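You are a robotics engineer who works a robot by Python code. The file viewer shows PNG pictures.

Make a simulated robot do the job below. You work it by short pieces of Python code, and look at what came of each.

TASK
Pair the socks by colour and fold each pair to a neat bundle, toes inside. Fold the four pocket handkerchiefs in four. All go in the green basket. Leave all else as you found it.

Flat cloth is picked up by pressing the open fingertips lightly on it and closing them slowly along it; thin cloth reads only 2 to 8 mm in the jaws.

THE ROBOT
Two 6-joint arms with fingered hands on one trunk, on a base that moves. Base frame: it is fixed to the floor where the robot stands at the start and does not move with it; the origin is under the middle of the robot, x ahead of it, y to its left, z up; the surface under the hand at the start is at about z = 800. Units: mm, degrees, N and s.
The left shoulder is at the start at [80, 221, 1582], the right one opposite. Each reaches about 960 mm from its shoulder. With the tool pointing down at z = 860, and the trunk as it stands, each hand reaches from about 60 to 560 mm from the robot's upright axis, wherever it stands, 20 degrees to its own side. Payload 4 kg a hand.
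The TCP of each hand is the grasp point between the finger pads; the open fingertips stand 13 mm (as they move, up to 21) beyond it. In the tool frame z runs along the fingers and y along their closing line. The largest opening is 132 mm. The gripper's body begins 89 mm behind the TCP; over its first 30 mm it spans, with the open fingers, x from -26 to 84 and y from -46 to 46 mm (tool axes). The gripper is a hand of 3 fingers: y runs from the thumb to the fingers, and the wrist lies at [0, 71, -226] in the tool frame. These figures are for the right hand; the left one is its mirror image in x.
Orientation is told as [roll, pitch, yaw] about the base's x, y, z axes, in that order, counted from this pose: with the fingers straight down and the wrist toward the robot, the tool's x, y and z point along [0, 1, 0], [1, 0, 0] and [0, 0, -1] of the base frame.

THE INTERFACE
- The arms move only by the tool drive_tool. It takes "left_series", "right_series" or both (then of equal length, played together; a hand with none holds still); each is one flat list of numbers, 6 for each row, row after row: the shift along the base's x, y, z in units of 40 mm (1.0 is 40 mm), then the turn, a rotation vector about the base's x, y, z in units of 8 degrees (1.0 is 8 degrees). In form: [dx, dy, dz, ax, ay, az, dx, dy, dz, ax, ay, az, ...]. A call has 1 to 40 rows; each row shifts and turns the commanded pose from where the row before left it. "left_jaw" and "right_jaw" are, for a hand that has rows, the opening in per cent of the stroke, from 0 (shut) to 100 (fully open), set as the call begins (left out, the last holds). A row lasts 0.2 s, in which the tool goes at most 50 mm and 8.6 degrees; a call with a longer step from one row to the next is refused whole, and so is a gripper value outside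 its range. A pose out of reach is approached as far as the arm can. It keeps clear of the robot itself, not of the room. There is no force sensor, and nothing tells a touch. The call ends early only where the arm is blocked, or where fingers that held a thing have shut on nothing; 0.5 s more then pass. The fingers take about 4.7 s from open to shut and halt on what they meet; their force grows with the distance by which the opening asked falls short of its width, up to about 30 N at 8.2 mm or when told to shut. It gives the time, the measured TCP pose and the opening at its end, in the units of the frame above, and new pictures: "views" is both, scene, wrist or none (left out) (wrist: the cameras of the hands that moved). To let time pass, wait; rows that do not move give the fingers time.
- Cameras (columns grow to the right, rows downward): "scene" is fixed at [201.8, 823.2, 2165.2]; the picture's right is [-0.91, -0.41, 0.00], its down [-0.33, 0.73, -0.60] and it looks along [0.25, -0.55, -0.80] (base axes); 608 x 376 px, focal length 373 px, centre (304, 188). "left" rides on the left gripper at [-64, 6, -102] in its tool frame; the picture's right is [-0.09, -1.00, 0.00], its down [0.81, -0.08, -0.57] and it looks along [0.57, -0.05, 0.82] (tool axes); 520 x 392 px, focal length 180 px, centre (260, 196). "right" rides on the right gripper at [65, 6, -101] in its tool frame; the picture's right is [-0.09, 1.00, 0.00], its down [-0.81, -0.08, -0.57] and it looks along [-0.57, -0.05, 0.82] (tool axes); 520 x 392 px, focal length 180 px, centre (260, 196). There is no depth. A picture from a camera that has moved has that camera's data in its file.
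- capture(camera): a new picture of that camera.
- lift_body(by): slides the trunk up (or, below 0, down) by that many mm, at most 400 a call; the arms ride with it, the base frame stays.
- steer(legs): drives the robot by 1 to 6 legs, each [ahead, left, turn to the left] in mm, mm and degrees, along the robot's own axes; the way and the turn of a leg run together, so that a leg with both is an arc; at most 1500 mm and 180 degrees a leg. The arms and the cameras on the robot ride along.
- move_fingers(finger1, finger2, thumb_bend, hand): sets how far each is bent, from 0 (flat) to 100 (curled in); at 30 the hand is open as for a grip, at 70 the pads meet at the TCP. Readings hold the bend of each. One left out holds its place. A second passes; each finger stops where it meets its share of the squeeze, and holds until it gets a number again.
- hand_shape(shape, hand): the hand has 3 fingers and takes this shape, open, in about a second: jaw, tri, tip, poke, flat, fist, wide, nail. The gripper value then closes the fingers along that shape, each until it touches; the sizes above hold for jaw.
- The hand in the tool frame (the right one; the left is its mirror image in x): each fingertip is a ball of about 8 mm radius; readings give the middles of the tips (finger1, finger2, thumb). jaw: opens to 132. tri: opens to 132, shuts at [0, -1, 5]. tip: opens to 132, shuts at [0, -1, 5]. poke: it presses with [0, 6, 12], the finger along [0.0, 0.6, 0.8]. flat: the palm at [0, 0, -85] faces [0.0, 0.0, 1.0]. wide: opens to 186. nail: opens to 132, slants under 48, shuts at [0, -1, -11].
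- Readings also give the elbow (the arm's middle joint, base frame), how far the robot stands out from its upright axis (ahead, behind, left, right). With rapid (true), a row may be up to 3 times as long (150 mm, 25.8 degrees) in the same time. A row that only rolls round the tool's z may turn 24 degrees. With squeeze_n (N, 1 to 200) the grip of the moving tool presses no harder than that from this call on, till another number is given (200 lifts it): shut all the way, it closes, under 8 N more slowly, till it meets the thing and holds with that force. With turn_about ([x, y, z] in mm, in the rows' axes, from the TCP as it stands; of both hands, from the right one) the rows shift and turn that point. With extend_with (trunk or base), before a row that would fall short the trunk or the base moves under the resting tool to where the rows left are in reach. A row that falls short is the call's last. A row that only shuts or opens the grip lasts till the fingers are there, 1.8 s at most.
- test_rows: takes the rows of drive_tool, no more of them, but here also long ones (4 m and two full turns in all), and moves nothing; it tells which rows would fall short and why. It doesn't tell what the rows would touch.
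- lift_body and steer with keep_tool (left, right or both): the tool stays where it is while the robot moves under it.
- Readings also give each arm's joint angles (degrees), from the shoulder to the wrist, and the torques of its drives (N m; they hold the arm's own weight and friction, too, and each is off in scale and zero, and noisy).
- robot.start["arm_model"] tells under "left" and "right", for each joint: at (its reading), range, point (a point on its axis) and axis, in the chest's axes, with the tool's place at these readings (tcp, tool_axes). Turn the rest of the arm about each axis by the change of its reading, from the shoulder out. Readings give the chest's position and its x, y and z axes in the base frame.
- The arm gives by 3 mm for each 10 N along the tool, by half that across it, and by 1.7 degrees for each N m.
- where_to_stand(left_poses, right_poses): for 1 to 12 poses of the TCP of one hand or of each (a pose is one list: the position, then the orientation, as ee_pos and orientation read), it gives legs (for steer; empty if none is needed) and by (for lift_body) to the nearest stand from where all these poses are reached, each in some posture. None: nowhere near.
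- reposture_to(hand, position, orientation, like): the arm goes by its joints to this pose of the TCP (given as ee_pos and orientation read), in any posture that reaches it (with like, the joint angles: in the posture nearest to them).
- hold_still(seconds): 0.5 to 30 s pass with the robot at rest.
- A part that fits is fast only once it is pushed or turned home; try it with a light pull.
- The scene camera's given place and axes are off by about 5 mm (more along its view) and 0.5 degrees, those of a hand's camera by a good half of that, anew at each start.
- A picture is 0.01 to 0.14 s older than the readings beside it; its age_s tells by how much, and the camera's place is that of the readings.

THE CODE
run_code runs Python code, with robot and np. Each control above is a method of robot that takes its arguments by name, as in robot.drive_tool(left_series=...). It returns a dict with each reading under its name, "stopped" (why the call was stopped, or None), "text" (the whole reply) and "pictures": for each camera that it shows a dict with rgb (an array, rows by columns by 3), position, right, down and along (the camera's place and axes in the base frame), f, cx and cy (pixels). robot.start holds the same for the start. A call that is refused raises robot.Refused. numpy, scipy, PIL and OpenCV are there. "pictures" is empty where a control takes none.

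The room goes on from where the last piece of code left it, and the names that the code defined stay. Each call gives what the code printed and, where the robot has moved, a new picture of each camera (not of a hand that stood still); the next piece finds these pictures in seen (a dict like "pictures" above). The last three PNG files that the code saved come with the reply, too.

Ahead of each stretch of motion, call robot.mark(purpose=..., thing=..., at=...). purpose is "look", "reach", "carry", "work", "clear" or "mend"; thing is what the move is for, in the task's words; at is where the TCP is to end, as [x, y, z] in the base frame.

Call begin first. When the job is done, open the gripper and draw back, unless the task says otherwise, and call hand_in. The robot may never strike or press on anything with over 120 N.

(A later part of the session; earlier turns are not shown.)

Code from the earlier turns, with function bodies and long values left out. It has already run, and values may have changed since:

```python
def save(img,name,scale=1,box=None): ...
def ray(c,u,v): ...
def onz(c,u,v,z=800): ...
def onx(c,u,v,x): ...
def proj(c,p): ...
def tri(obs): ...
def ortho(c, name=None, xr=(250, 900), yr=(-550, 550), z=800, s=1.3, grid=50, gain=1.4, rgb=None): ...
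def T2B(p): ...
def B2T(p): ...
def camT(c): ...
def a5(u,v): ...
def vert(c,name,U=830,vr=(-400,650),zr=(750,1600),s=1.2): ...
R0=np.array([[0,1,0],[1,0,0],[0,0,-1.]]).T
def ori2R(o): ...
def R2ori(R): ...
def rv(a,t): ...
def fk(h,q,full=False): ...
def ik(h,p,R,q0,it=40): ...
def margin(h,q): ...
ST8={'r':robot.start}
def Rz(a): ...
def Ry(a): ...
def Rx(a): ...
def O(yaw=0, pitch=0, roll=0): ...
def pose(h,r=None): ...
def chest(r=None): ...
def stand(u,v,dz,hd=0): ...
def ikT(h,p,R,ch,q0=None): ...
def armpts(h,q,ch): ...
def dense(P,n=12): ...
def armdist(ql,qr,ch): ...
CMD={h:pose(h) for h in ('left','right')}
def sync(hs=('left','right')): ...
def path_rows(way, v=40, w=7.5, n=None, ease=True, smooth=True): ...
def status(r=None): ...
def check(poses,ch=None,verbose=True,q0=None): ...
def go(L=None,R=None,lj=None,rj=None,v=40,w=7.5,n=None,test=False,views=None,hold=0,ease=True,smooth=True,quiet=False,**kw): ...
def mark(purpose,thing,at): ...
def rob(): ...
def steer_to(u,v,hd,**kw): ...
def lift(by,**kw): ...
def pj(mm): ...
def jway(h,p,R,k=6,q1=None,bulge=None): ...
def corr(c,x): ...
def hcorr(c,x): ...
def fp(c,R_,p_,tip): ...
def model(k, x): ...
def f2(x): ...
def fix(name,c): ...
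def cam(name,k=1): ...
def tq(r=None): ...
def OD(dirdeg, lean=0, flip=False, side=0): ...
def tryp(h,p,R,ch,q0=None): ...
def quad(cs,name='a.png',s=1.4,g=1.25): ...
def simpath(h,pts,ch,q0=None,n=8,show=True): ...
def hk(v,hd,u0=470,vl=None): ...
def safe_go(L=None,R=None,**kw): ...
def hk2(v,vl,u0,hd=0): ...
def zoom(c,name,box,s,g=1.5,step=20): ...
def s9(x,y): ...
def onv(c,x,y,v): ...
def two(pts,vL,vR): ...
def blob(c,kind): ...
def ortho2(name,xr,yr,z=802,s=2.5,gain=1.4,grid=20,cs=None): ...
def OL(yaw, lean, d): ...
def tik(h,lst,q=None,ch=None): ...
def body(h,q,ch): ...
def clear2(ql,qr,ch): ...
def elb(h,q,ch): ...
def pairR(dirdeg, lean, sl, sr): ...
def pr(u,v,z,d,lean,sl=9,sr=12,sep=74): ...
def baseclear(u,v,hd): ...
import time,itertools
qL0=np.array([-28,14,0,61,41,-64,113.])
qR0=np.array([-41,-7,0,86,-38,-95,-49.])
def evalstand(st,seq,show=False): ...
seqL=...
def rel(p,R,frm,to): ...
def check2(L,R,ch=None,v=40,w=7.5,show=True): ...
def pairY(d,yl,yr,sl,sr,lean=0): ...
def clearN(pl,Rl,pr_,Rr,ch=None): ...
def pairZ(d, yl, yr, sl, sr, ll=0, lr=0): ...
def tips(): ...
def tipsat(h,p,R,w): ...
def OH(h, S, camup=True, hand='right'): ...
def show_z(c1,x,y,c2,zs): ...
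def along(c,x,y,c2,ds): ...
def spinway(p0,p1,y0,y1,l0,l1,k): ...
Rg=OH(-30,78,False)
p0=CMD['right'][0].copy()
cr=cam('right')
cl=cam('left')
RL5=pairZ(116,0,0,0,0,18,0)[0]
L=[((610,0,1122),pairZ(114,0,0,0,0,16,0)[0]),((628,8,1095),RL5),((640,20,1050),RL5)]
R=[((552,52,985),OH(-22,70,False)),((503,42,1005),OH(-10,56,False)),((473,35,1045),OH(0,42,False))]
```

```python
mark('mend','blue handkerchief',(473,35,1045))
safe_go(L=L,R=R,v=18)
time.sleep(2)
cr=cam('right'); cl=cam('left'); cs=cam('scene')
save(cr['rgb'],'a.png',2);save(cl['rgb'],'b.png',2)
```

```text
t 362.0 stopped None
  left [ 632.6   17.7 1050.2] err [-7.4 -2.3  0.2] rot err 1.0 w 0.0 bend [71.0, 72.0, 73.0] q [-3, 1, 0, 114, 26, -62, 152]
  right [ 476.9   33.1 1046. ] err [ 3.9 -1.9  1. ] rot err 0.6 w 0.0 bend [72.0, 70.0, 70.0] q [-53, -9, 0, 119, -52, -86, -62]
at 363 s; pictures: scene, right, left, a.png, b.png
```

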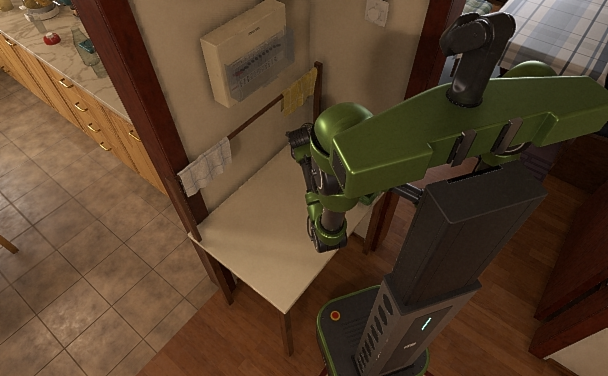

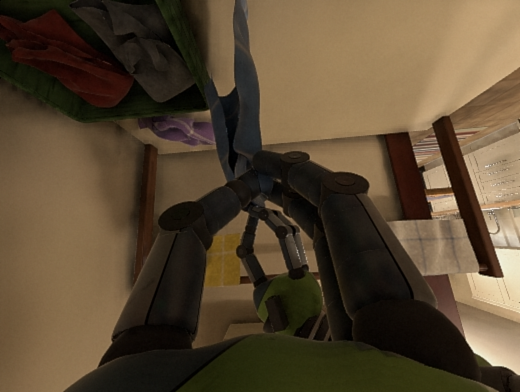

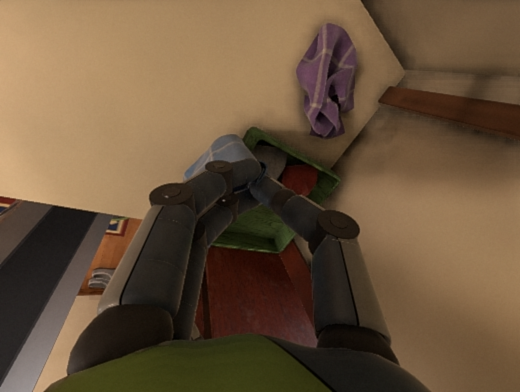

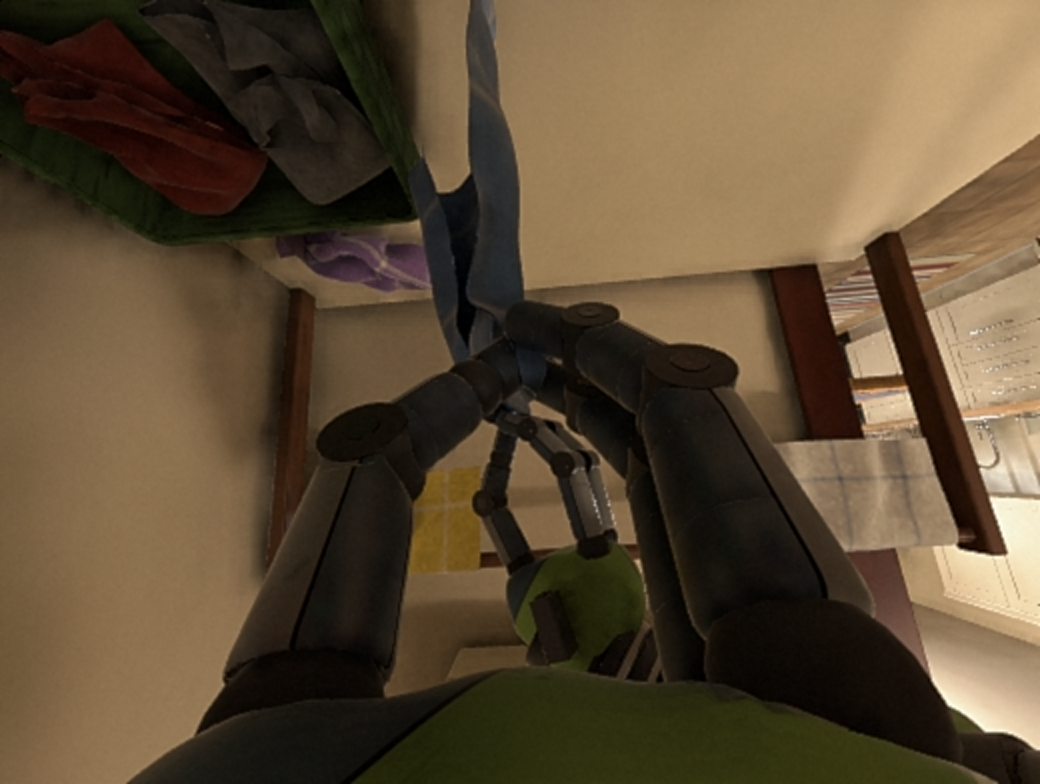

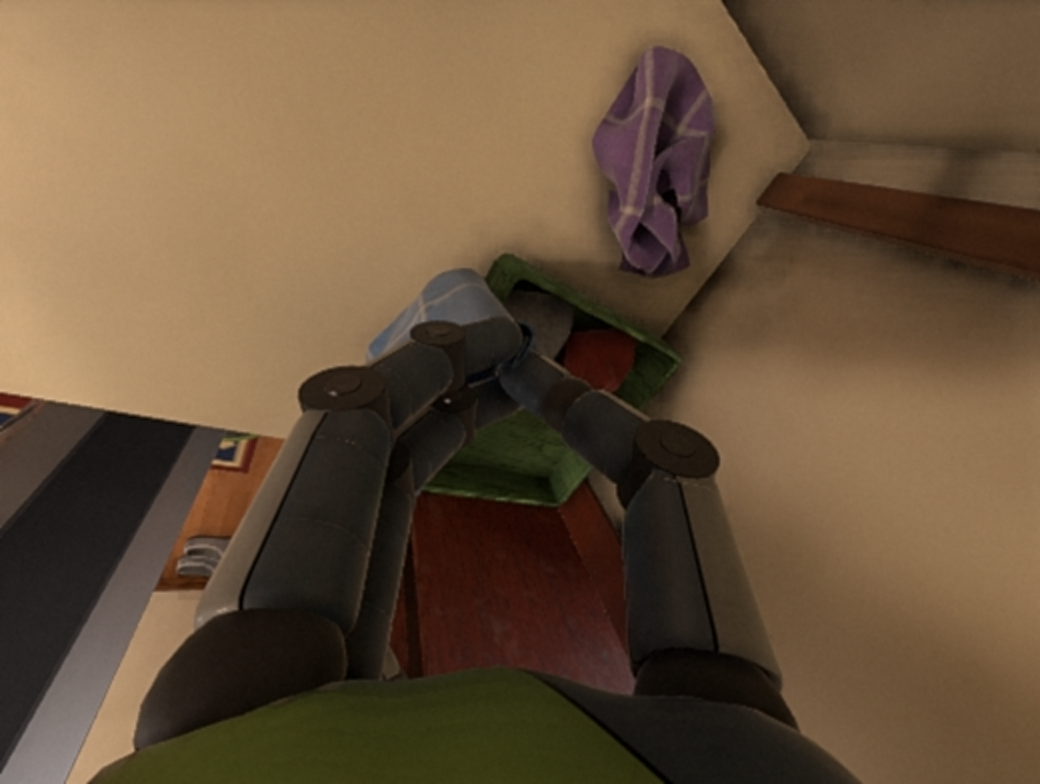

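```python
def RS(d,lean,splay,hand):  # closing line d, fingertips toward thumb side by lean, splay toward the other hand (flipped hold)
    return Rz(d)@Ry(lean)@Rx(splay if hand=='left' else -splay)@R0
pts=[(30,1040,0),(62,1005,4),(120,950,12),(185,885,22),(238,842,30)]
L=[((632,v-14,z+3),RS(116-l*0.3,18+l*0.3,0,'left')) for v,z,l in pts]
R=[((483,v,z),RS(90,l,42,'right')) for v,z,l in pts]
for a,b in zip(L,R): print(np.linalg.norm(np.array(a[0])-b[0]).round(),clearN(np.array(a[0],float),a[1],np.array(b[0],float),b[1]))
check2(L,R,v=20)
```

```text
150.0 [(('fore', 'wrist'), 77), (('fore', 'fore'), 91), (('fing', 'tcp'), 94), (('fore', 'flange'), 109)]
150.0 [(('fore', 'wrist'), 57), (('fore', 'fore'), 71), (('fing', 'tcp'), 95), (('fore', 'flange'), 99)]
150.0 [(('fore', 'wrist'), 18), (('fore', 'fore'), 32), (('up', 'wrist'), 59), (('up', 'fore'), 73)]
150.0 [(('fore', 'wrist'), 5), (('fore', 'fore'), 19), (('up', 'wrist'), 41), (('up', 'fore'), 46)]
150.0 [(('fore', 'fore'), -61), (('up', 'fore'), -51), (('fore', 'wrist'), -16), (('fore', 'flange'), 4)]
rows 16 err 84.4 margin 16 clear -6 {'left': [34, -9, 0, 86, 70, -70, 83], 'right': [-85, 32, 0, 18, -69, -99, -10]}
at 363 s; pictures: none, as the robot has not moved
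```

```python
safe_go(L=[((631,19,1050),None)],R=[((482,34,1045),None)],v=10)
def ev(st,seq,q0,show=False):
    ch=stand(*st);q={'left':q0[0].copy(),'right':q0[1].copy()};E=0;M=999;C=999
    for (pl,Rl),(pr_,Rr) in seq:
        for h,p,R in(('left',pl,Rl),('right',pr_,Rr)):
            q[h],e=ikT(h,np.array(p,float),R,ch,q[h]);E=max(E,e);M=min(M,margin(h,q[h]))
        c=clear2(q['left'],q['right'],ch);C=min(C,c)
        if show: print(np.round(pl),round(E),round(c),q['left'].round().astype(int).tolist(),q['right'].round().astype(int).tolist())
    return round(E),round(M),round(C)
qFL=(np.array([-3,1,0,114,26,-62,152.]),np.array([-53,-9,0,119,-52,-86,-62.]))
qNL=(np.array([17,-12,0,109,7,-75,-19.]),np.array([-30,0,0,90,-10,-75,19.]))
pts=[(30,1040,0),(120,950,10),(228,842,15)]
A=[(((632,v-14,z+3),RS(116-l*0.3,18+l*0.3,0,'left')),((483,v,z),RS(90,l,42,'right'))) for v,z,l in pts]
B=[(((490,205,815),OD(0,-3)),((490,15,815),OD(0,-3))),(((480,205,930),OD(0,30)),((480,15,930),OD(0,30))),(((490,205,1035),OD(0,55)),((490,15,1035),OD(0,55))),(((620,205,892),OD(0,40)),((620,15,892),OD(0,40))),(((535,205,820),OD(0,0)),((535,15,820),OD(0,0)))]
A_,B_=pairZ(90,8,16,4.5,5,-3,-3)
D1=[(((605,195,815),A_),((530,195,815),B_))];D2=[(((605,25,815),A_),((530,25,815),B_))]
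Ee=[((a,Rs[0]),(b,Rs[1])) for a,b,Rs in seqL[2:]]
res=[]
for hd in(-35,-45,-55):
  for u in(20,70,120):
    for v in(270,310,350):
      if baseclear(u,v,hd)<40: continue
      for dz in(-70,-150):
        st=(u,v,dz,hd);res.append((st,round(baseclear(u,v,hd)),ev(st,A,qFL),ev(st,B,qNL),ev(st,D1,(qL0,qR0)),ev(st,D2,(qL0,qR0)),ev(st,Ee,(qL0,qR0))))
sc=lambda r:min(min(x[1],x[2])-x[0] for x in r[2:])
for r in sorted(res,key=lambda r:-sc(r))[:12]: print(r)
```

```text
t 363.9 stopped None
  left [ 628.5   17.  1051.2] err [-2.5 -2.   1.2] rot err 0.3 w 0.0 bend [71.0, 72.0, 73.0] q [-4, 1, 0, 115, 25, -62, 153]
  right [ 481.    31.9 1045.7] err [-1.  -2.1  0.7] rot err 0.5 w 0.0 bend [72.0, 70.0, 70.0] q [-53, -9, 0, 118, -51, -85, -63]
((120, 270, -70, -35), 68, (0, 10, 29), (0, 2, 16), (0, 36, -31), (0, 47, 1), (0, 10, 34))
((120, 270, -70, -45), 79, (0, 11, 21), (25, 0, 16), (0, 38, -38), (0, 50, -2), (0, 9, 34))
((70, 350, -150, -45), 58, (0, 6, 9), (48, 0, 3), (0, 33, -30), (0, 46, -1), (0, 10, 34))
((70, 310, -150, -35), 64, (0, 8, 2), (51, 0, 4), (0, 30, -34), (0, 40, -4), (0, 12, 34))
((120, 310, -150, -45), 51, (0, 3, -1), (52, 0, 0), (0, 29, -33), (0, 40, 1), (0, 6, 34))
((20, 310, -150, -35), 93, (0, 12, -5), (57, 0, 7), (0, 32, -40), (0, 44, -8), (0, 17, 34))
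((120, 310, -150, -55), 56, (0, 5, -20), (62, 0, 1), (0, 29, -43), (0, 42, -3), (0, 5, 34))
((70, 310, -150, -45), 86, (0, 8, -13), (64, 0, 4), (0, 29, -41), (0, 43, -6), (0, 11, 34))
((70, 270, -150, -35), 97, (0, 11, -18), (68, 0, 1), (0, 28, -45), (0, 37, -10), (0, 11, 34))
((120, 270, -150, -45), 79, (0, 7, -24), (68, 0, 2), (0, 27, -46), (0, 37, -5), (0, 7, 34))
((70, 310, -150, -55), 97, (0, 10, -30), (77, 0, 10), (0, 26, -51), (0, 40, -10), (0, 10, 34))
((120, 270, -150, -55), 79, (0, 9, -32), (77, 0, 5), (0, 25, -59), (0, 39, -9), (0, 6, 34))
at 364 s; pictures: scene, right, left
```

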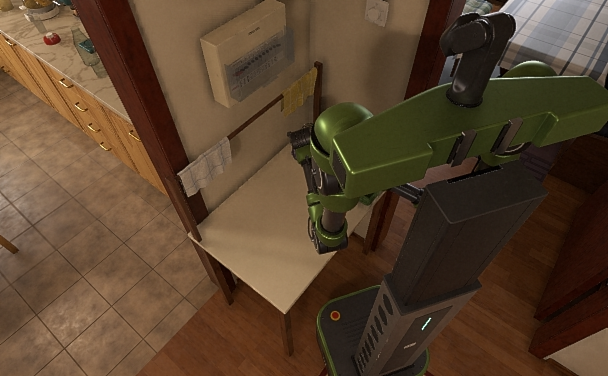

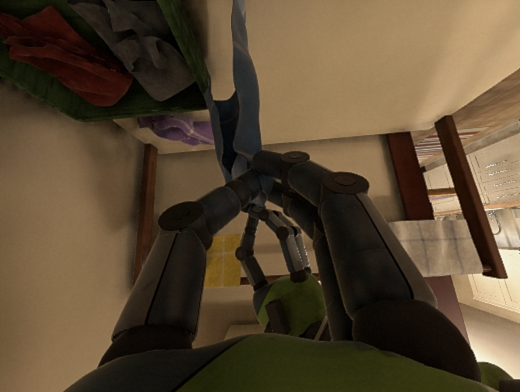

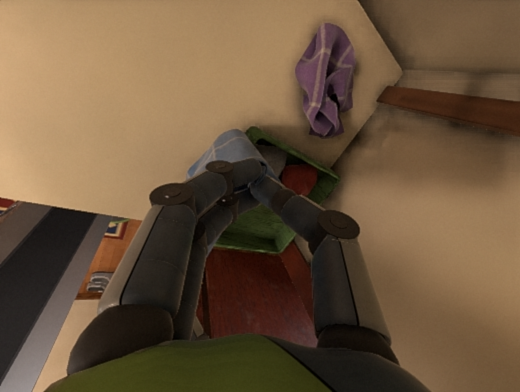

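```python
pts=[(30,1040,0),(120,950,8),(190,880,12),(240,842,15)]
A=[(((637,v-14,z+3),RS(116-l*0.3,18+l*0.3,0,'left')),((488,v,z),RS(90,l,42,'right'))) for v,z,l in pts]
B=[(((497,232,815),OD(0,-3)),((497,42,815),OD(0,-3))),(((490,220,930),OD(0,35)),((490,30,930),OD(0,35))),(((500,210,1035),OD(0,60)),((500,20,1035),OD(0,60))),(((620,210,892),OD(0,40)),((620,20,892),OD(0,40))),(((540,210,820),OD(0,0)),((540,20,820),OD(0,0)))]
res=[]
for hd in(-25,-30,-35,-40):
  for u in(95,110,125):
    for v in(255,270,285,300):
      if baseclear(u,v,hd)<45: continue
      for dz in(-70,):
        st=(u,v,dz,hd);res.append((st,round(baseclear(u,v,hd)),ev(st,A,qFL),ev(st,B,qNL),ev(st,D2,(qL0,qR0)),ev(st,Ee,(qL0,qR0))))
for r in sorted(res,key=lambda r:-sc(r))[:8]: print(r)
st=(110,285,-70,-32);ev(st,A,qFL,True);ev(st,B,qNL,True);ev(st,D2,(qL0,qR0),True);ev(st,Ee,(qL0,qR0),True)
```

```text
((125, 270, -70, -30), 57, (0, 10, 28), (0, 1, 16), (0, 45, 3), (0, 10, 34))
((125, 285, -70, -35), 53, (0, 8, 30), (0, 1, 16), (0, 48, 4), (0, 9, 34))
((110, 270, -70, -30), 64, (0, 12, 26), (0, 0, 16), (0, 46, 2), (6, 12, 34))
((125, 270, -70, -35), 65, (0, 10, 24), (0, 0, 16), (0, 46, 2), (0, 10, 34))
((125, 255, -70, -30), 70, (0, 11, 23), (1, 0, 16), (0, 44, 1), (0, 10, 34))
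((125, 255, -70, -35), 78, (0, 11, 20), (3, 0, 15), (0, 45, -1), (0, 10, 34))
((110, 255, -70, -30), 77, (0, 13, 21), (4, 0, 15), (0, 45, -1), (0, 11, 34))
((95, 255, -70, -30), 85, (0, 15, 20), (6, 0, 14), (0, 45, -2), (0, 13, 34))
[ 637   16 1043] 0 94 [-16, 7, 0, 105, 16, -56, 162] [-38, -16, 0, 123, -45, -75, -69]
[637 106 953] 0 60 [-4, -5, 0, 103, 36, -47, 137] [-60, -11, 0, 102, -61, -84, -45]
[637 176 883] 0 37 [7, -10, 0, 95, 54, -47, 112] [-72, -2, 0, 80, -64, -89, -31]
[637 226 845] 0 30 [17, -11, 0, 89, 64, -52, 96] [-78, 8, 0, 61, -64, -92, -21]
[497 232 815] 0 16 [-5, -3, 0, 82, 26, -114, 41] [-29, 29, 0, 39, -2, -110, -3]
[490 220 930] 0 16 [-30, -20, 0, 118, 4, -101, 63] [-25, -4, 0, 103, 0, -104, -6]
[ 500  210 1035] 0 16 [-48, -21, 0, 128, -21, -103, 75] [-21, -15, 0, 122, 4, -88, -10]
[620 210 892] 0 16 [-14, -8, 0, 100, -1, -93, 46] [-26, 14, 0, 75, 1, -88, -6]
[540 210 820] 0 16 [-5, 3, 0, 78, 24, -113, 40] [-27, 41, 0, 19, -3, -99, -5]
[605  25 815] 0 3 [-16, 22, 0, 51, 36, -57, 115] [-33, 10, 0, 68, -37, -67, -92]
[ 477. -130. 1080.] 0 34 [-39, 21, 0, 95, 11, -67, 160] [-9, -17, 0, 133, -35, -72, -107]
[ 467. -165. 1040.] 0 34 [-39, 22, 0, 85, 19, -55, 157] [-6, -18, 0, 126, -39, -63, -107]
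[ 467. -255.  920.] 0 34 [-40, 33, 0, 38, 78, -17, 95] [3, -14, 0, 96, -71, -36, -78]
[ 467. -190.  835.] 26 41 [-38, 43, 0, 15, 56, -19, 116] [-1, -11, 0, 89, -47, -43, -90]
[ 467. -150.  835.] 26 34 [-38, 40, 0, 22, 33, -30, 138] [-1, -12, 0, 92, -33, -48, -98]
[467. -70. 900.] 26 34 [-35, 16, 0, 74, 22, -56, 152] [-17, -18, 0, 109, -37, -65, -90]
at 364 s; pictures: none, as the robot has not moved
```

```python
steer_to(113,262,-32,keep_tool='both')
pts=[(32,1034,0),(62,1004,3),(120,948,8),(190,880,12),(240,842,15)]
L=[((637,v-14,z+3),RS(116-l*0.3,18+l*0.3,0,'left')) for v,z,l in pts]
R=[((488,v,z),RS(90,l,42,'right')) for v,z,l in pts]
check2(L,R,v=24)
go(L=L,R=R,v=24,test=True);
```

```text
robot [114.2 259.2 -32.2]
t 366.3 stopped None
  left [ 626.3   15.  1051.5] err [0. 0. 0.] rot err 0.0 w 0.0 bend [71.0, 72.0, 73.0] q [-14, 0, 0, 116, 18, -59, 160]
  right [ 479.3   29.6 1046.1] err [0. 0. 0.] rot err 0.0 w 0.0 bend [72.0, 70.0, 70.0] q [-49, -17, 0, 126, -51, -83, -63]
rows 14 err 0.0 margin 11 clear 20 {'left': [23, -15, 0, 93, 65, -57, 93], 'right': [-83, 10, 0, 59, -63, -96, -18]}
check rows 14 err {'left': np.float64(0.0), 'right': np.float64(0.0)} margin {'left': 11, 'right': 19} armdist 127 {'left': [23, -15, 0, 93, 65, -57, 93], 'right': [-83, 10, 0, 59, -63, -96, -18]}
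every row is in reach
left fingertips at the last pose, as now bent (base frame): [[685.0, 75.0, 840.0], [662.0, 69.0, 840.0], [674.0, 66.0, 845.0]]
right fingertips at the last pose, as now bent (base frame): [[526.0, 120.0, 831.0], [547.0, 121.0, 843.0], [534.0, 114.0, 840.0]]
at 367 s; pictures: scene
```

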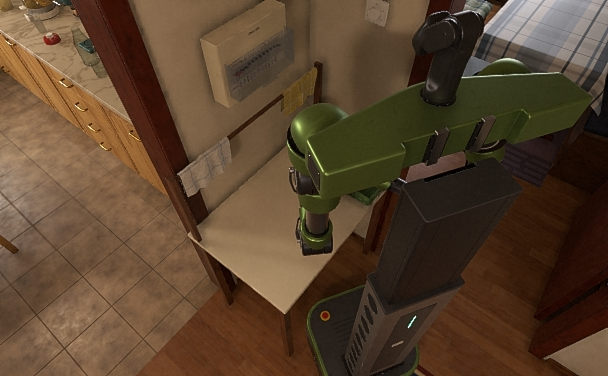

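```python
mark('mend','blue handkerchief',(488,240,842))
safe_go(L=L,R=R,v=24)
cr=cam('right'); cl=cam('left')
quad([cl,cr],'a.png')
ortho2('b.png',(420,740),(-40,290),z=803,s=2.2,cs=(cl,cr))
```

```text
t 370.5 stopped None
  left [636.6 227.7 845. ] err [-0.4  1.7  0. ] rot err 0.4 w 0.0 bend [71.0, 72.0, 73.0] q [25, -14, 0, 92, 66, -59, 91]
  right [490.5 241.4 841.8] err [ 2.5  1.4 -0.2] rot err 0.2 w 0.0 bend [72.0, 70.0, 70.0] q [-83, 13, 0, 54, -63, -96, -17]
at 371 s; pictures: scene, right, left, a.png, b.png
```

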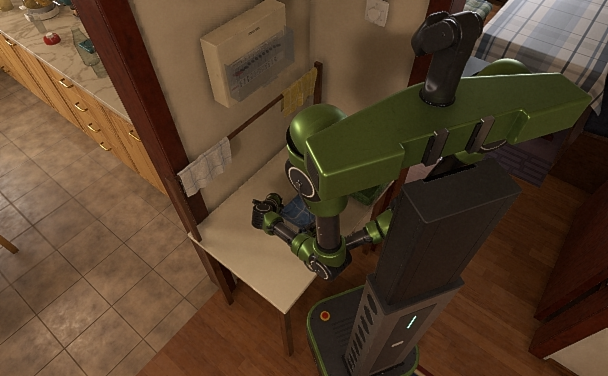

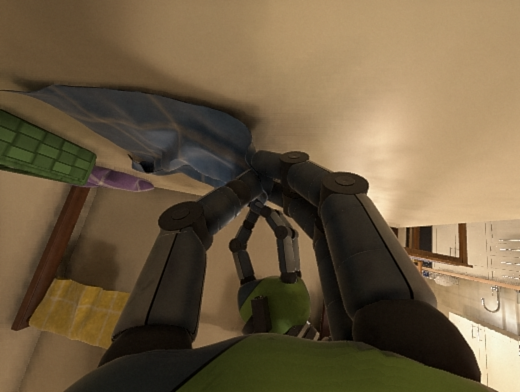

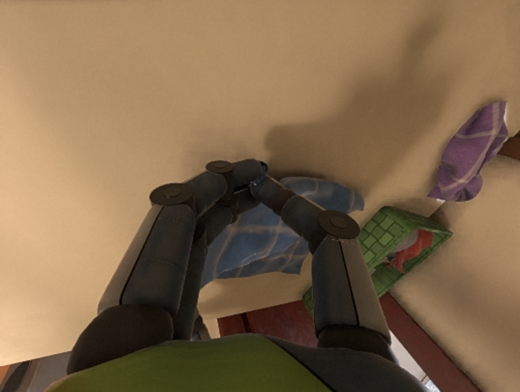

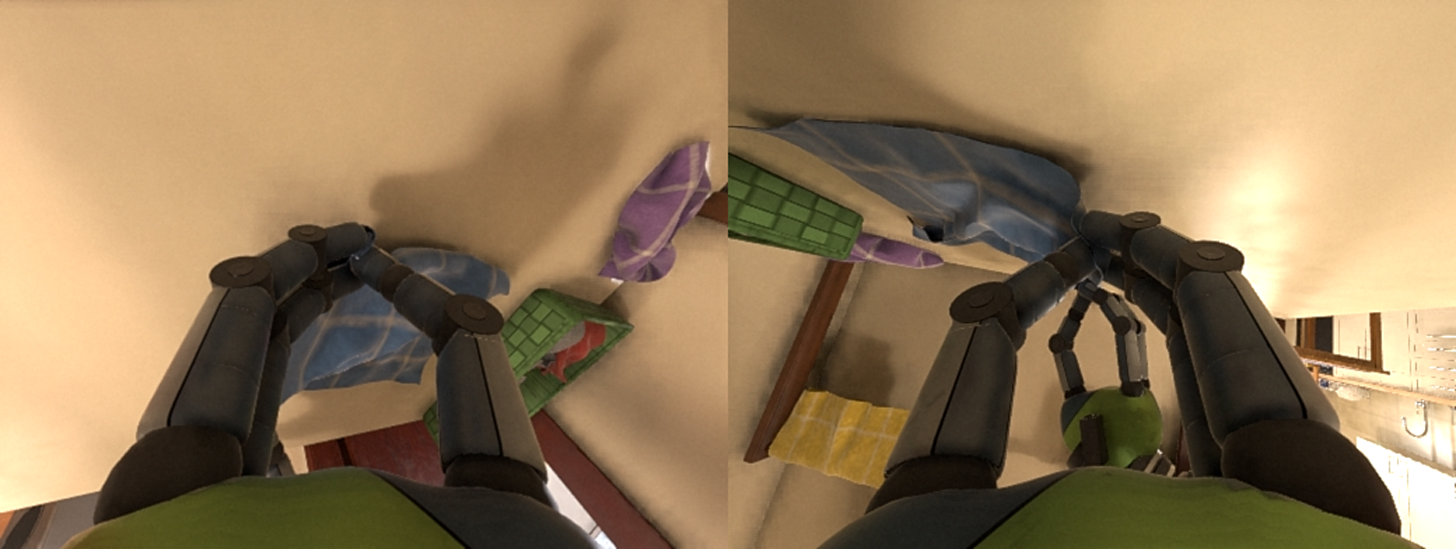

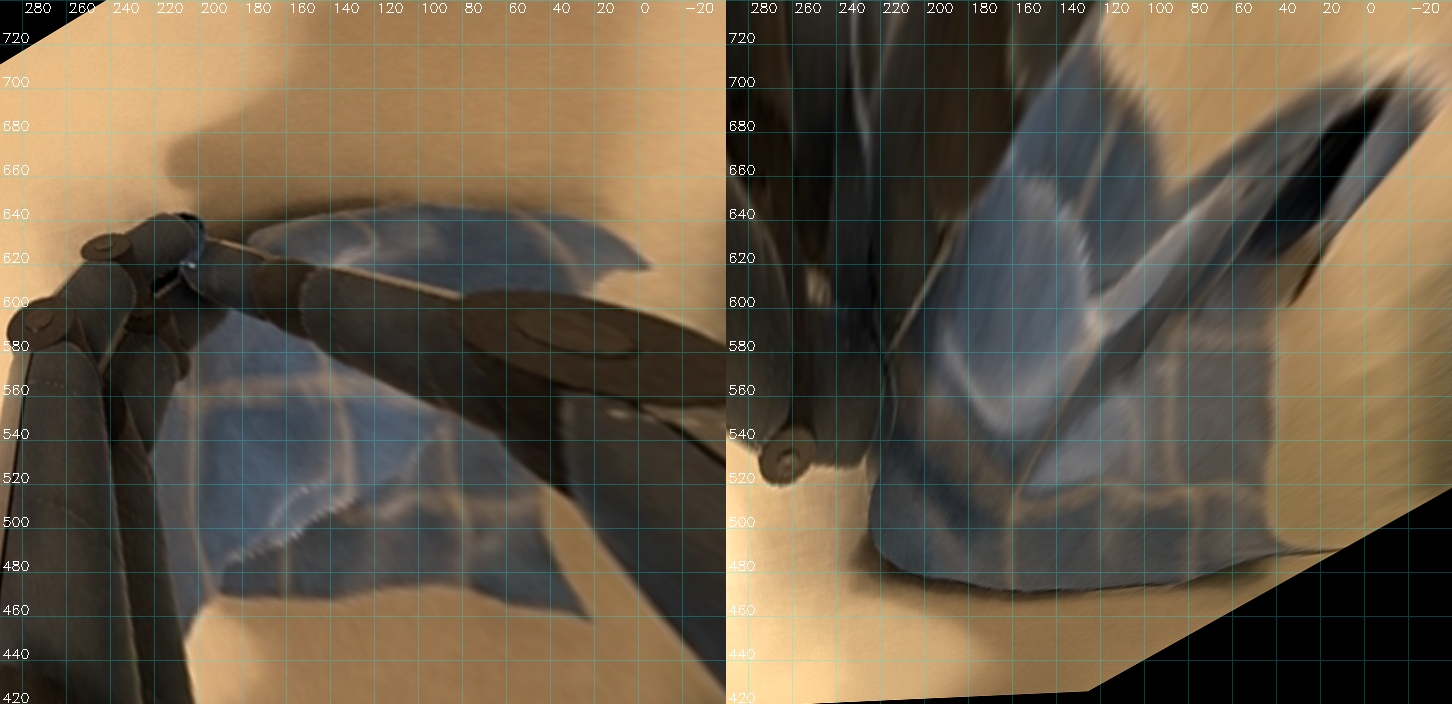

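```python
def lowest(h,p,R,w=0):
    sx=1 if h=='right' else -1
    P=np.array([[12,w/2+8,5,8],[-12,w/2+8,5,8],[0,-w/2-8,4,8],[12,w/2+30,-15,10],[-12,w/2+30,-15,10],[12,w/4+48,-40,12],[-12,w/4+48,-40,12],[0,-w/2-30,-15,10],[0,-w/4-48,-40,12],[sx*65,6,-101,22],[0,0,-110,46],[0,71,-226,62]],float)
    z=p[2]+P[:,:3]@R[2]-P[:,3];return round(z.min(),1),int(z.argmin())
Rr=RS(90,12,40,'right');pr_=np.array([488,262,832.])
print(lowest('right',pr_,Rr,26))
L=[((637,248,836),RS(112,22,0,'left'))];R=[(pr_,Rr)]
check2(L,R)
safe_go(L=L,R=R,v=14,quiet=True)
go(L=[(None,None)],R=[(None,None)],lj=pj(22),rj=pj(22),hold=3,quiet=True)
cr=cam('right'); cl=cam('left')
quad([cl,cr],'a.png')
# plan the way to the corner pinches
Rl=OD(8,8);Rr2=OD(0,8)
L=[((640,268,880),RS(105,15,0,'left')),((600,275,900),OD(70,0)),((545,265,890),OD(35,8)),((500,245,870),Rl)]
R=[((478,270,862),RS(88,8,38,'right')),((470,190,885),OL(60,30,0)),((478,110,885),OL(30,20,0)),((490,65,870),Rr2)]
check2(L,R)
```

```text
(np.float64(808.3), 0)
rows 1 err 0.2 margin 20 clear 13 {'left': [26, -15, 0, 92, 65, -59, 90], 'right': [-83, 12, 0, 56, -59, -95, -17]}
rows 17 err 30.4 margin 0 clear -15 {'left': [-4, -16, 0, 107, 23, -113, 49], 'right': [-35, 10, 0, 79, 2, -115, 4]}
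at 373 s; pictures: scene, right, left, a.png
```

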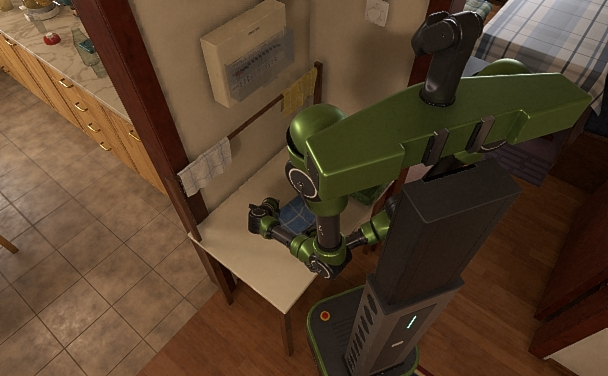

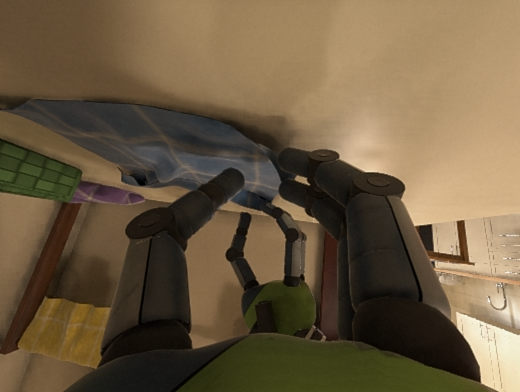

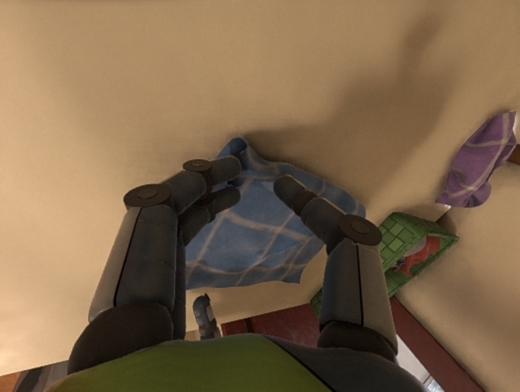

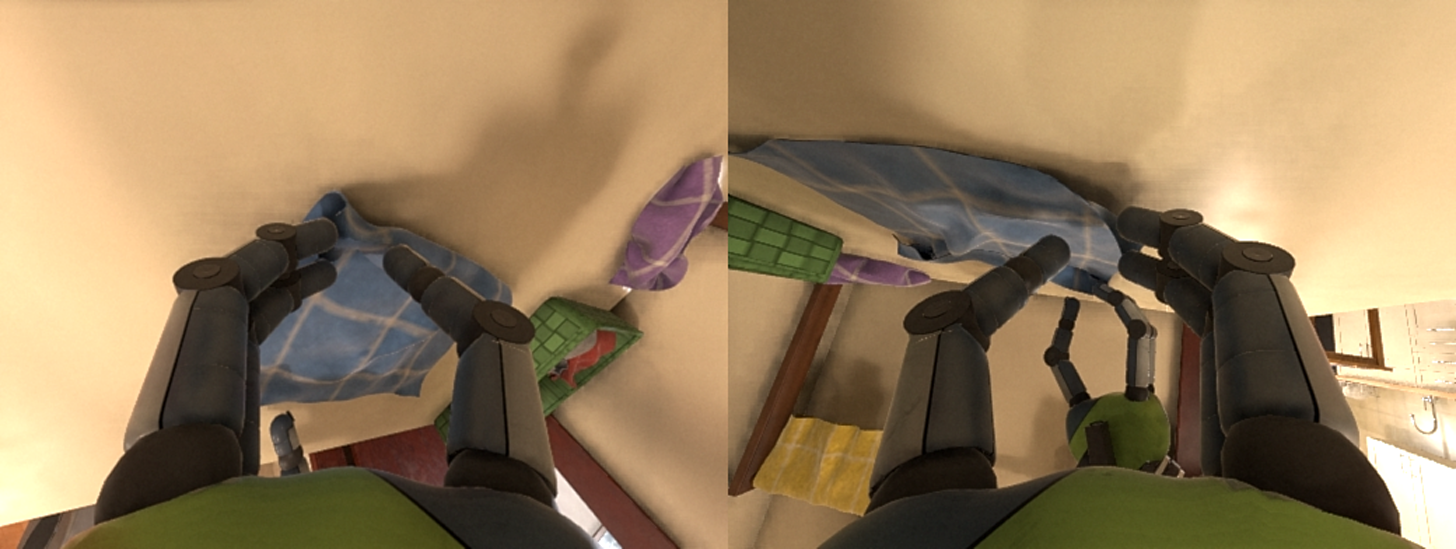

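```python
ch=chest()
for y in(-20,0,20,40):
    ql,e=ikT('left',np.array([495,255,815.]),OD(y,3.5),ch,qNL[0]);qr,e2=ikT('right',np.array([495,65,815.]),OD(y,3.5),ch,qNL[1])
    print(y,round(e),ql.round(),round(e2),qr.round())
L=[((642,268,872),RS(108,18,0,'left')),((635,280,885),OD(90,0)),((600,285,885),OD(60,5)),((545,275,875),OD(28,14)),((500,258,858),OD(5,16))]
R=[((476,268,858),RS(88,8,38,'right')),((470,190,880),OL(70,36,0)),((475,110,880),OL(40,30,0)),((485,75,870),OL(15,22,0)),((492,62,858),OD(0,18))]
check2(L,R)
```

```text
-20 5 [  -5.  -12.    0.   94.   11. -115.   19.] 0 [ -33.   16.    0.   61.   13. -111.   22.]
0 0 [  -2.  -13.    0.   95.   20. -111.   36.] 0 [ -35.   17.    0.   60.    2. -112.    3.]
20 0 [   1.  -15.    0.   97.   28. -104.   52.] 0 [ -38.   17.    0.   61.   -9. -112.  -15.]
40 0 [  3. -18.   0.  99.  33. -94.  67.] 0 [ -40.   15.    0.   63.  -19. -108.  -33.]
rows 18 err 0.3 margin 5 clear -7 {'left': [-7, -21, 0, 109, 16, -105, 46], 'right': [-35, 4, 0, 85, 2, -110, 3]}
at 373 s; pictures: none, as the robot has not moved
```

```python
def check3(L,R,v=40,w=7.5):
    ch=chest();rows,poses=path_rows({'left':L,'right':R},v,w);q={h:np.array(ST8['r'][h+'_joint angles'],float) for h in('left','right')};C=[];M=[]
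    for i in range(len(poses['left'])):
        for h in poses: q[h],e=ikT(h,*poses[h][i],ch,q[h])
        C.append(round(clear2(q['left'],q['right'],ch)));M.append(round(min(margin(h,q[h]) for h in q)))
    print(C,M)
L=[((655,268,880),RS(108,18,0,'left')),((660,285,895),OD(95,-5)),((620,290,890),OD(65,5)),((555,278,875),OD(32,14)),((502,258,858),OD(8,15))]
R=[((474,266,850),RS(86,4,46,'right')),((468,185,868),OL(70,42,0)),((475,110,875),OL(40,32,0)),((485,75,868),OL(15,22,0)),((492,62,858),OD(0,18))]
check3(L,R);check2(L,R)
print([lowest('right',np.array(p,float),Rm,22) for p,Rm in R])
```

```text
[20, 27, 21, 38, 63, 79, 99, 113, 124, 130, 130, 120, 107, 95, 76, 55, 31, 23] [19, 19, 19, 21, 24, 23, 21, 19, 16, 13, 12, 11, 9, 7, 6, 5, 5, 5]
rows 18 err 0.3 margin 5 clear 20 {'left': [-6, -20, 0, 109, 18, -105, 49], 'right': [-35, 4, 0, 85, 2, -110, 3]}
[(np.float64(828.6), 0), (np.float64(852.7), 2), (np.float64(855.9), 2), (np.float64(849.4), 2), (np.float64(840.3), 2)]
at 373 s; pictures: none, as the robot has not moved
```

```python
mark('mend','blue handkerchief',(492,62,858))
safe_go(L=L,R=R,lj=pj(24),rj=pj(24))
cr=cam('right'); cl=cam('left')
quad([cl,cr],'a.png')
ortho2('b.png',(420,740),(0,330),z=803,s=2.2,cs=(cl,cr))
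```

```text
t 377.3 stopped None
  left [503.  259.7 858.8] err [1.  1.7 0.8] rot err 0.1 w 23.6 bend [63.0, 63.0, 63.0] q [-2, -21, 0, 109, 17, -106, 44]
  right [492.9  62.7 858.3] err [0.9 0.7 0.3] rot err 0.2 w 25.1 bend [63.0, 63.0, 62.0] q [-37, 6, 0, 84, 2, -110, 6]
at 377 s; pictures: scene, right, left, a.png, b.png
```

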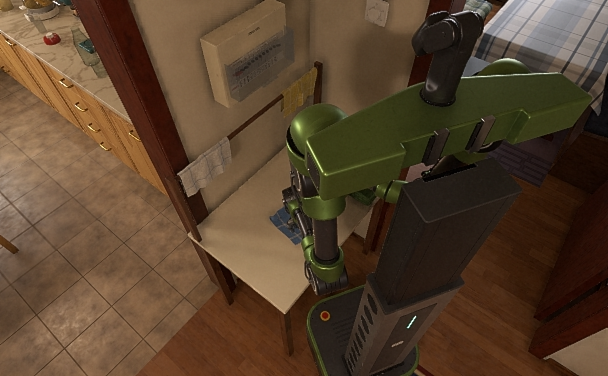

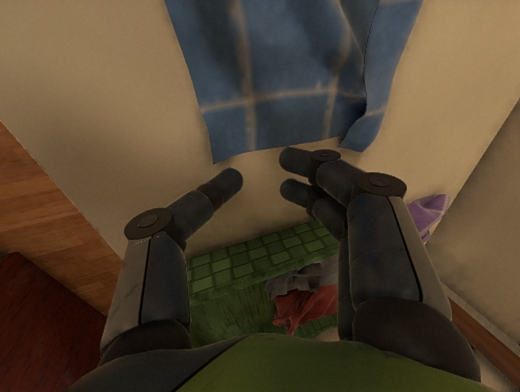

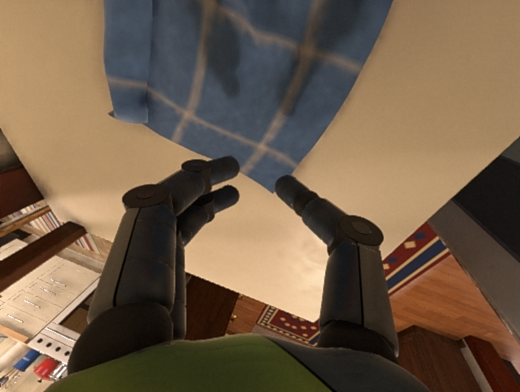

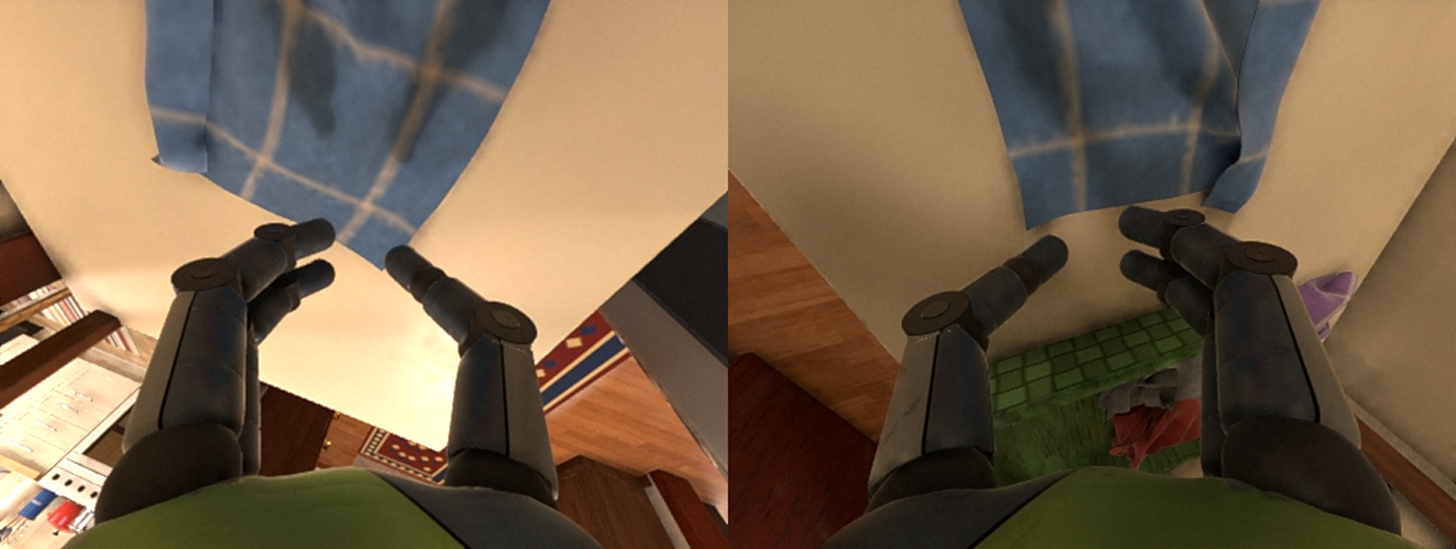

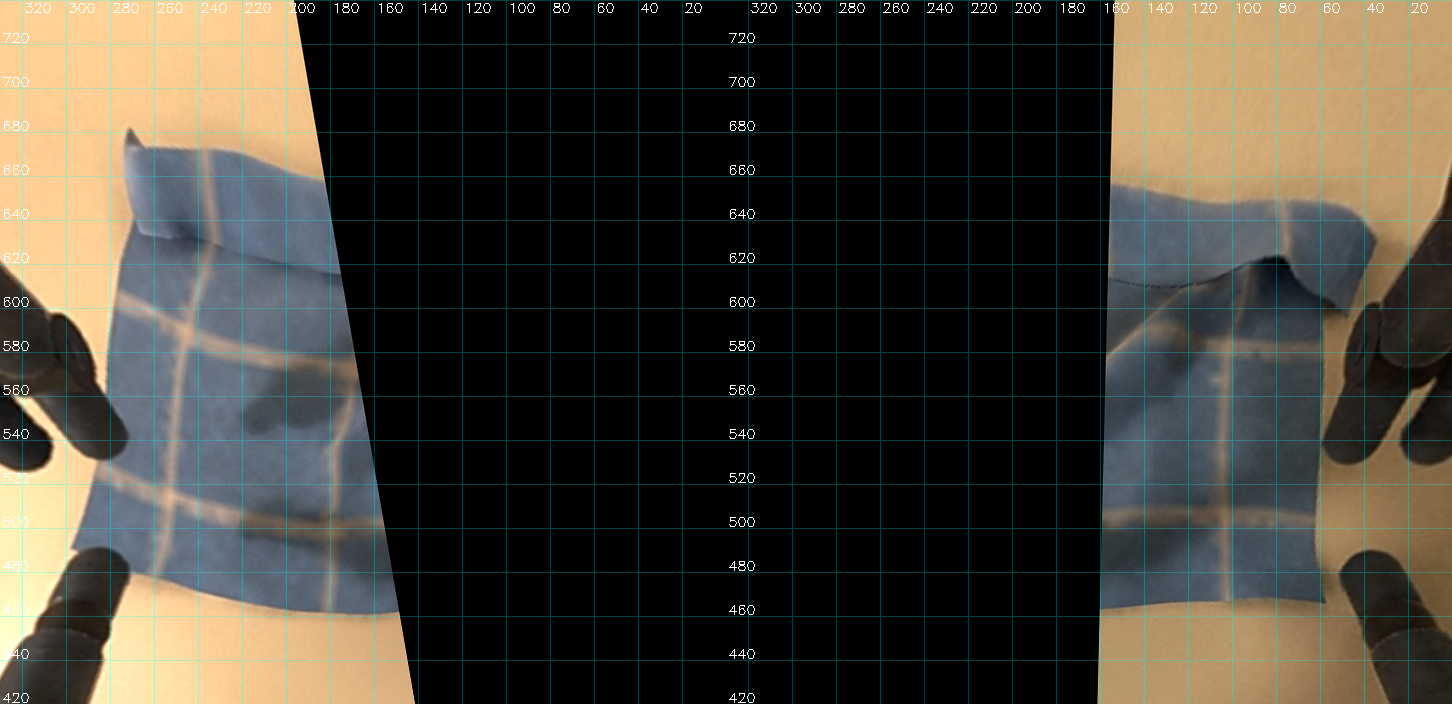

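```python
Rl=OD(2,4);Rr=OD(0,4)
pL=np.array([498,273,812.5]);pR=np.array([484,78,812.5])
L=[(pL+[0,-2,20],OD(4,9)),(pL,Rl)];R=[(pR+[1,-3,20],OD(0,10)),(pR,Rr)]
check3(L,R,v=16)
mark('mend','blue handkerchief',tuple(pR))
safe_go(L=L,R=R,v=16,lj=pj(22),rj=pj(22));tips()
cr=cam('right'); cl=cam('left')
quad([cl,cr],'a.png')
```

```text
[23, 24, 23, 23, 23] [4, 3, 2, 2, 3]
t 378.9 stopped None
  left [497.9 274.  815.4] err [-0.1  1.   2.9] rot err 0.4 w 22.0 bend [63.0, 63.0, 63.0] q [5, -15, 0, 96, 18, -112, 31]
  right [485.4  79.2 815.6] err [1.4 1.2 3.1] rot err 0.2 w 22.4 bend [64.0, 63.0, 63.0] q [-39, 16, 0, 61, 4, -112, 7]
left [[-12.5, 19.0, 5.3], [12.3, 19.1, 5.3], [0.1, -19.1, 4.2]] [[517.6, 262.1, 811.3], [516.9, 286.9, 811.3], [479.1, 273.5, 810.0]]
right [[11.2, 18.4, 5.0], [-12.1, 20.1, 6.1], [-1.1, -19.2, 3.3]] [[504.0, 90.4, 811.8], [505.8, 67.1, 810.8], [466.4, 78.1, 811.0]]
at 379 s; pictures: scene, right, left, a.png
```

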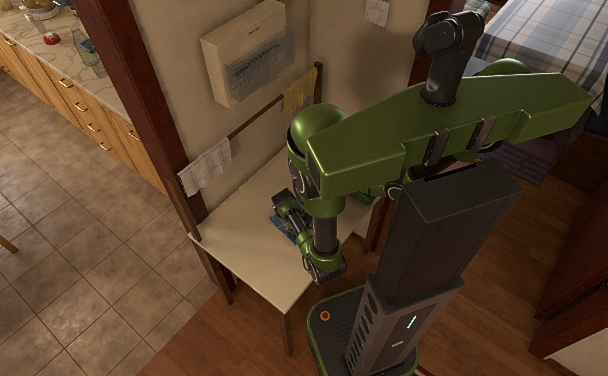

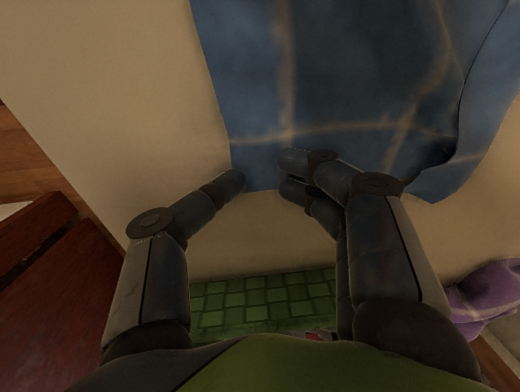

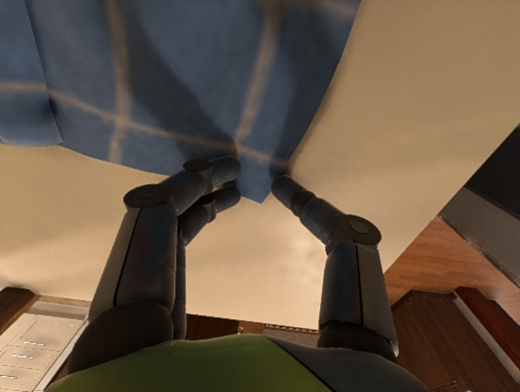

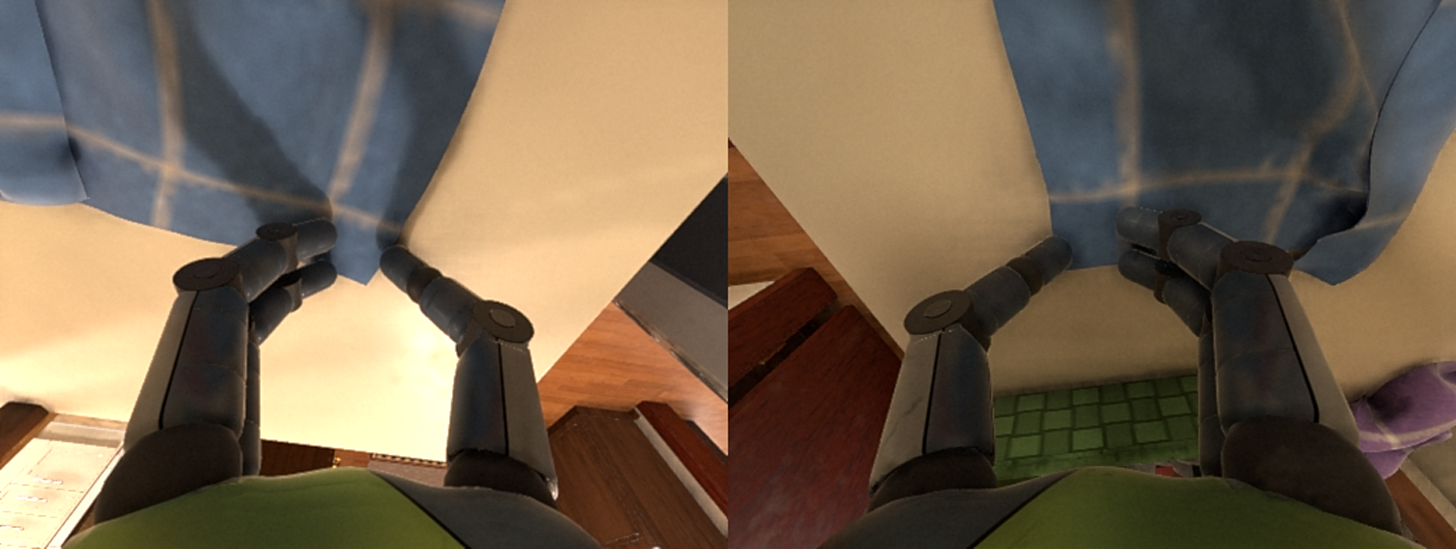

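```python
go(L=[(None,None)],R=[(None,None)],lj=0,rj=0,hold=5,quiet=True);tips()
cr=cam('right'); cl=cam('left');quad([cl,cr],'a.png')
L=[((500,271,830),OD(2,10)),((506,262,880),OD(0,27))];R=[((488,78,830),OD(0,10)),((500,68,880),OD(0,27))]
check3(L,R,v=20)
safe_go(L=L,R=R,v=20)
cr=cam('right'); cl=cam('left');quad([cl,cr],'b.png')
```

```text
left [[-11.5, -3.7, 3.1], [12.4, -4.9, 1.9], [0.1, 1.9, 0.0]] [[495.7, 263.1, 810.1], [493.7, 286.9, 811.2], [500.7, 274.8, 813.5]]
right [[11.8, -1.9, 2.9], [-11.8, -4.0, 3.4], [-0.3, 2.3, -0.6]] [[484.0, 91.6, 809.7], [482.0, 68.0, 809.0], [488.0, 79.5, 813.5]]
[21, 19, 18, 19, 20] [3, 4, 6, 8, 10]
t 385.9 stopped None
  left [507.3 263.5 880.9] err [1.3 1.5 0.9] rot err 0.3 w 0.0 bend [73.0, 74.0, 76.0] q [-9, -27, 0, 116, 8, -98, 42]
  right [501.2  68.9 880.2] err [1.2 0.9 0.2] rot err 0.3 w 0.0 bend [72.0, 74.0, 74.0] q [-39, 1, 0, 92, 1, -105, 7]
at 386 s; pictures: scene, right, left, a.png, b.png
```

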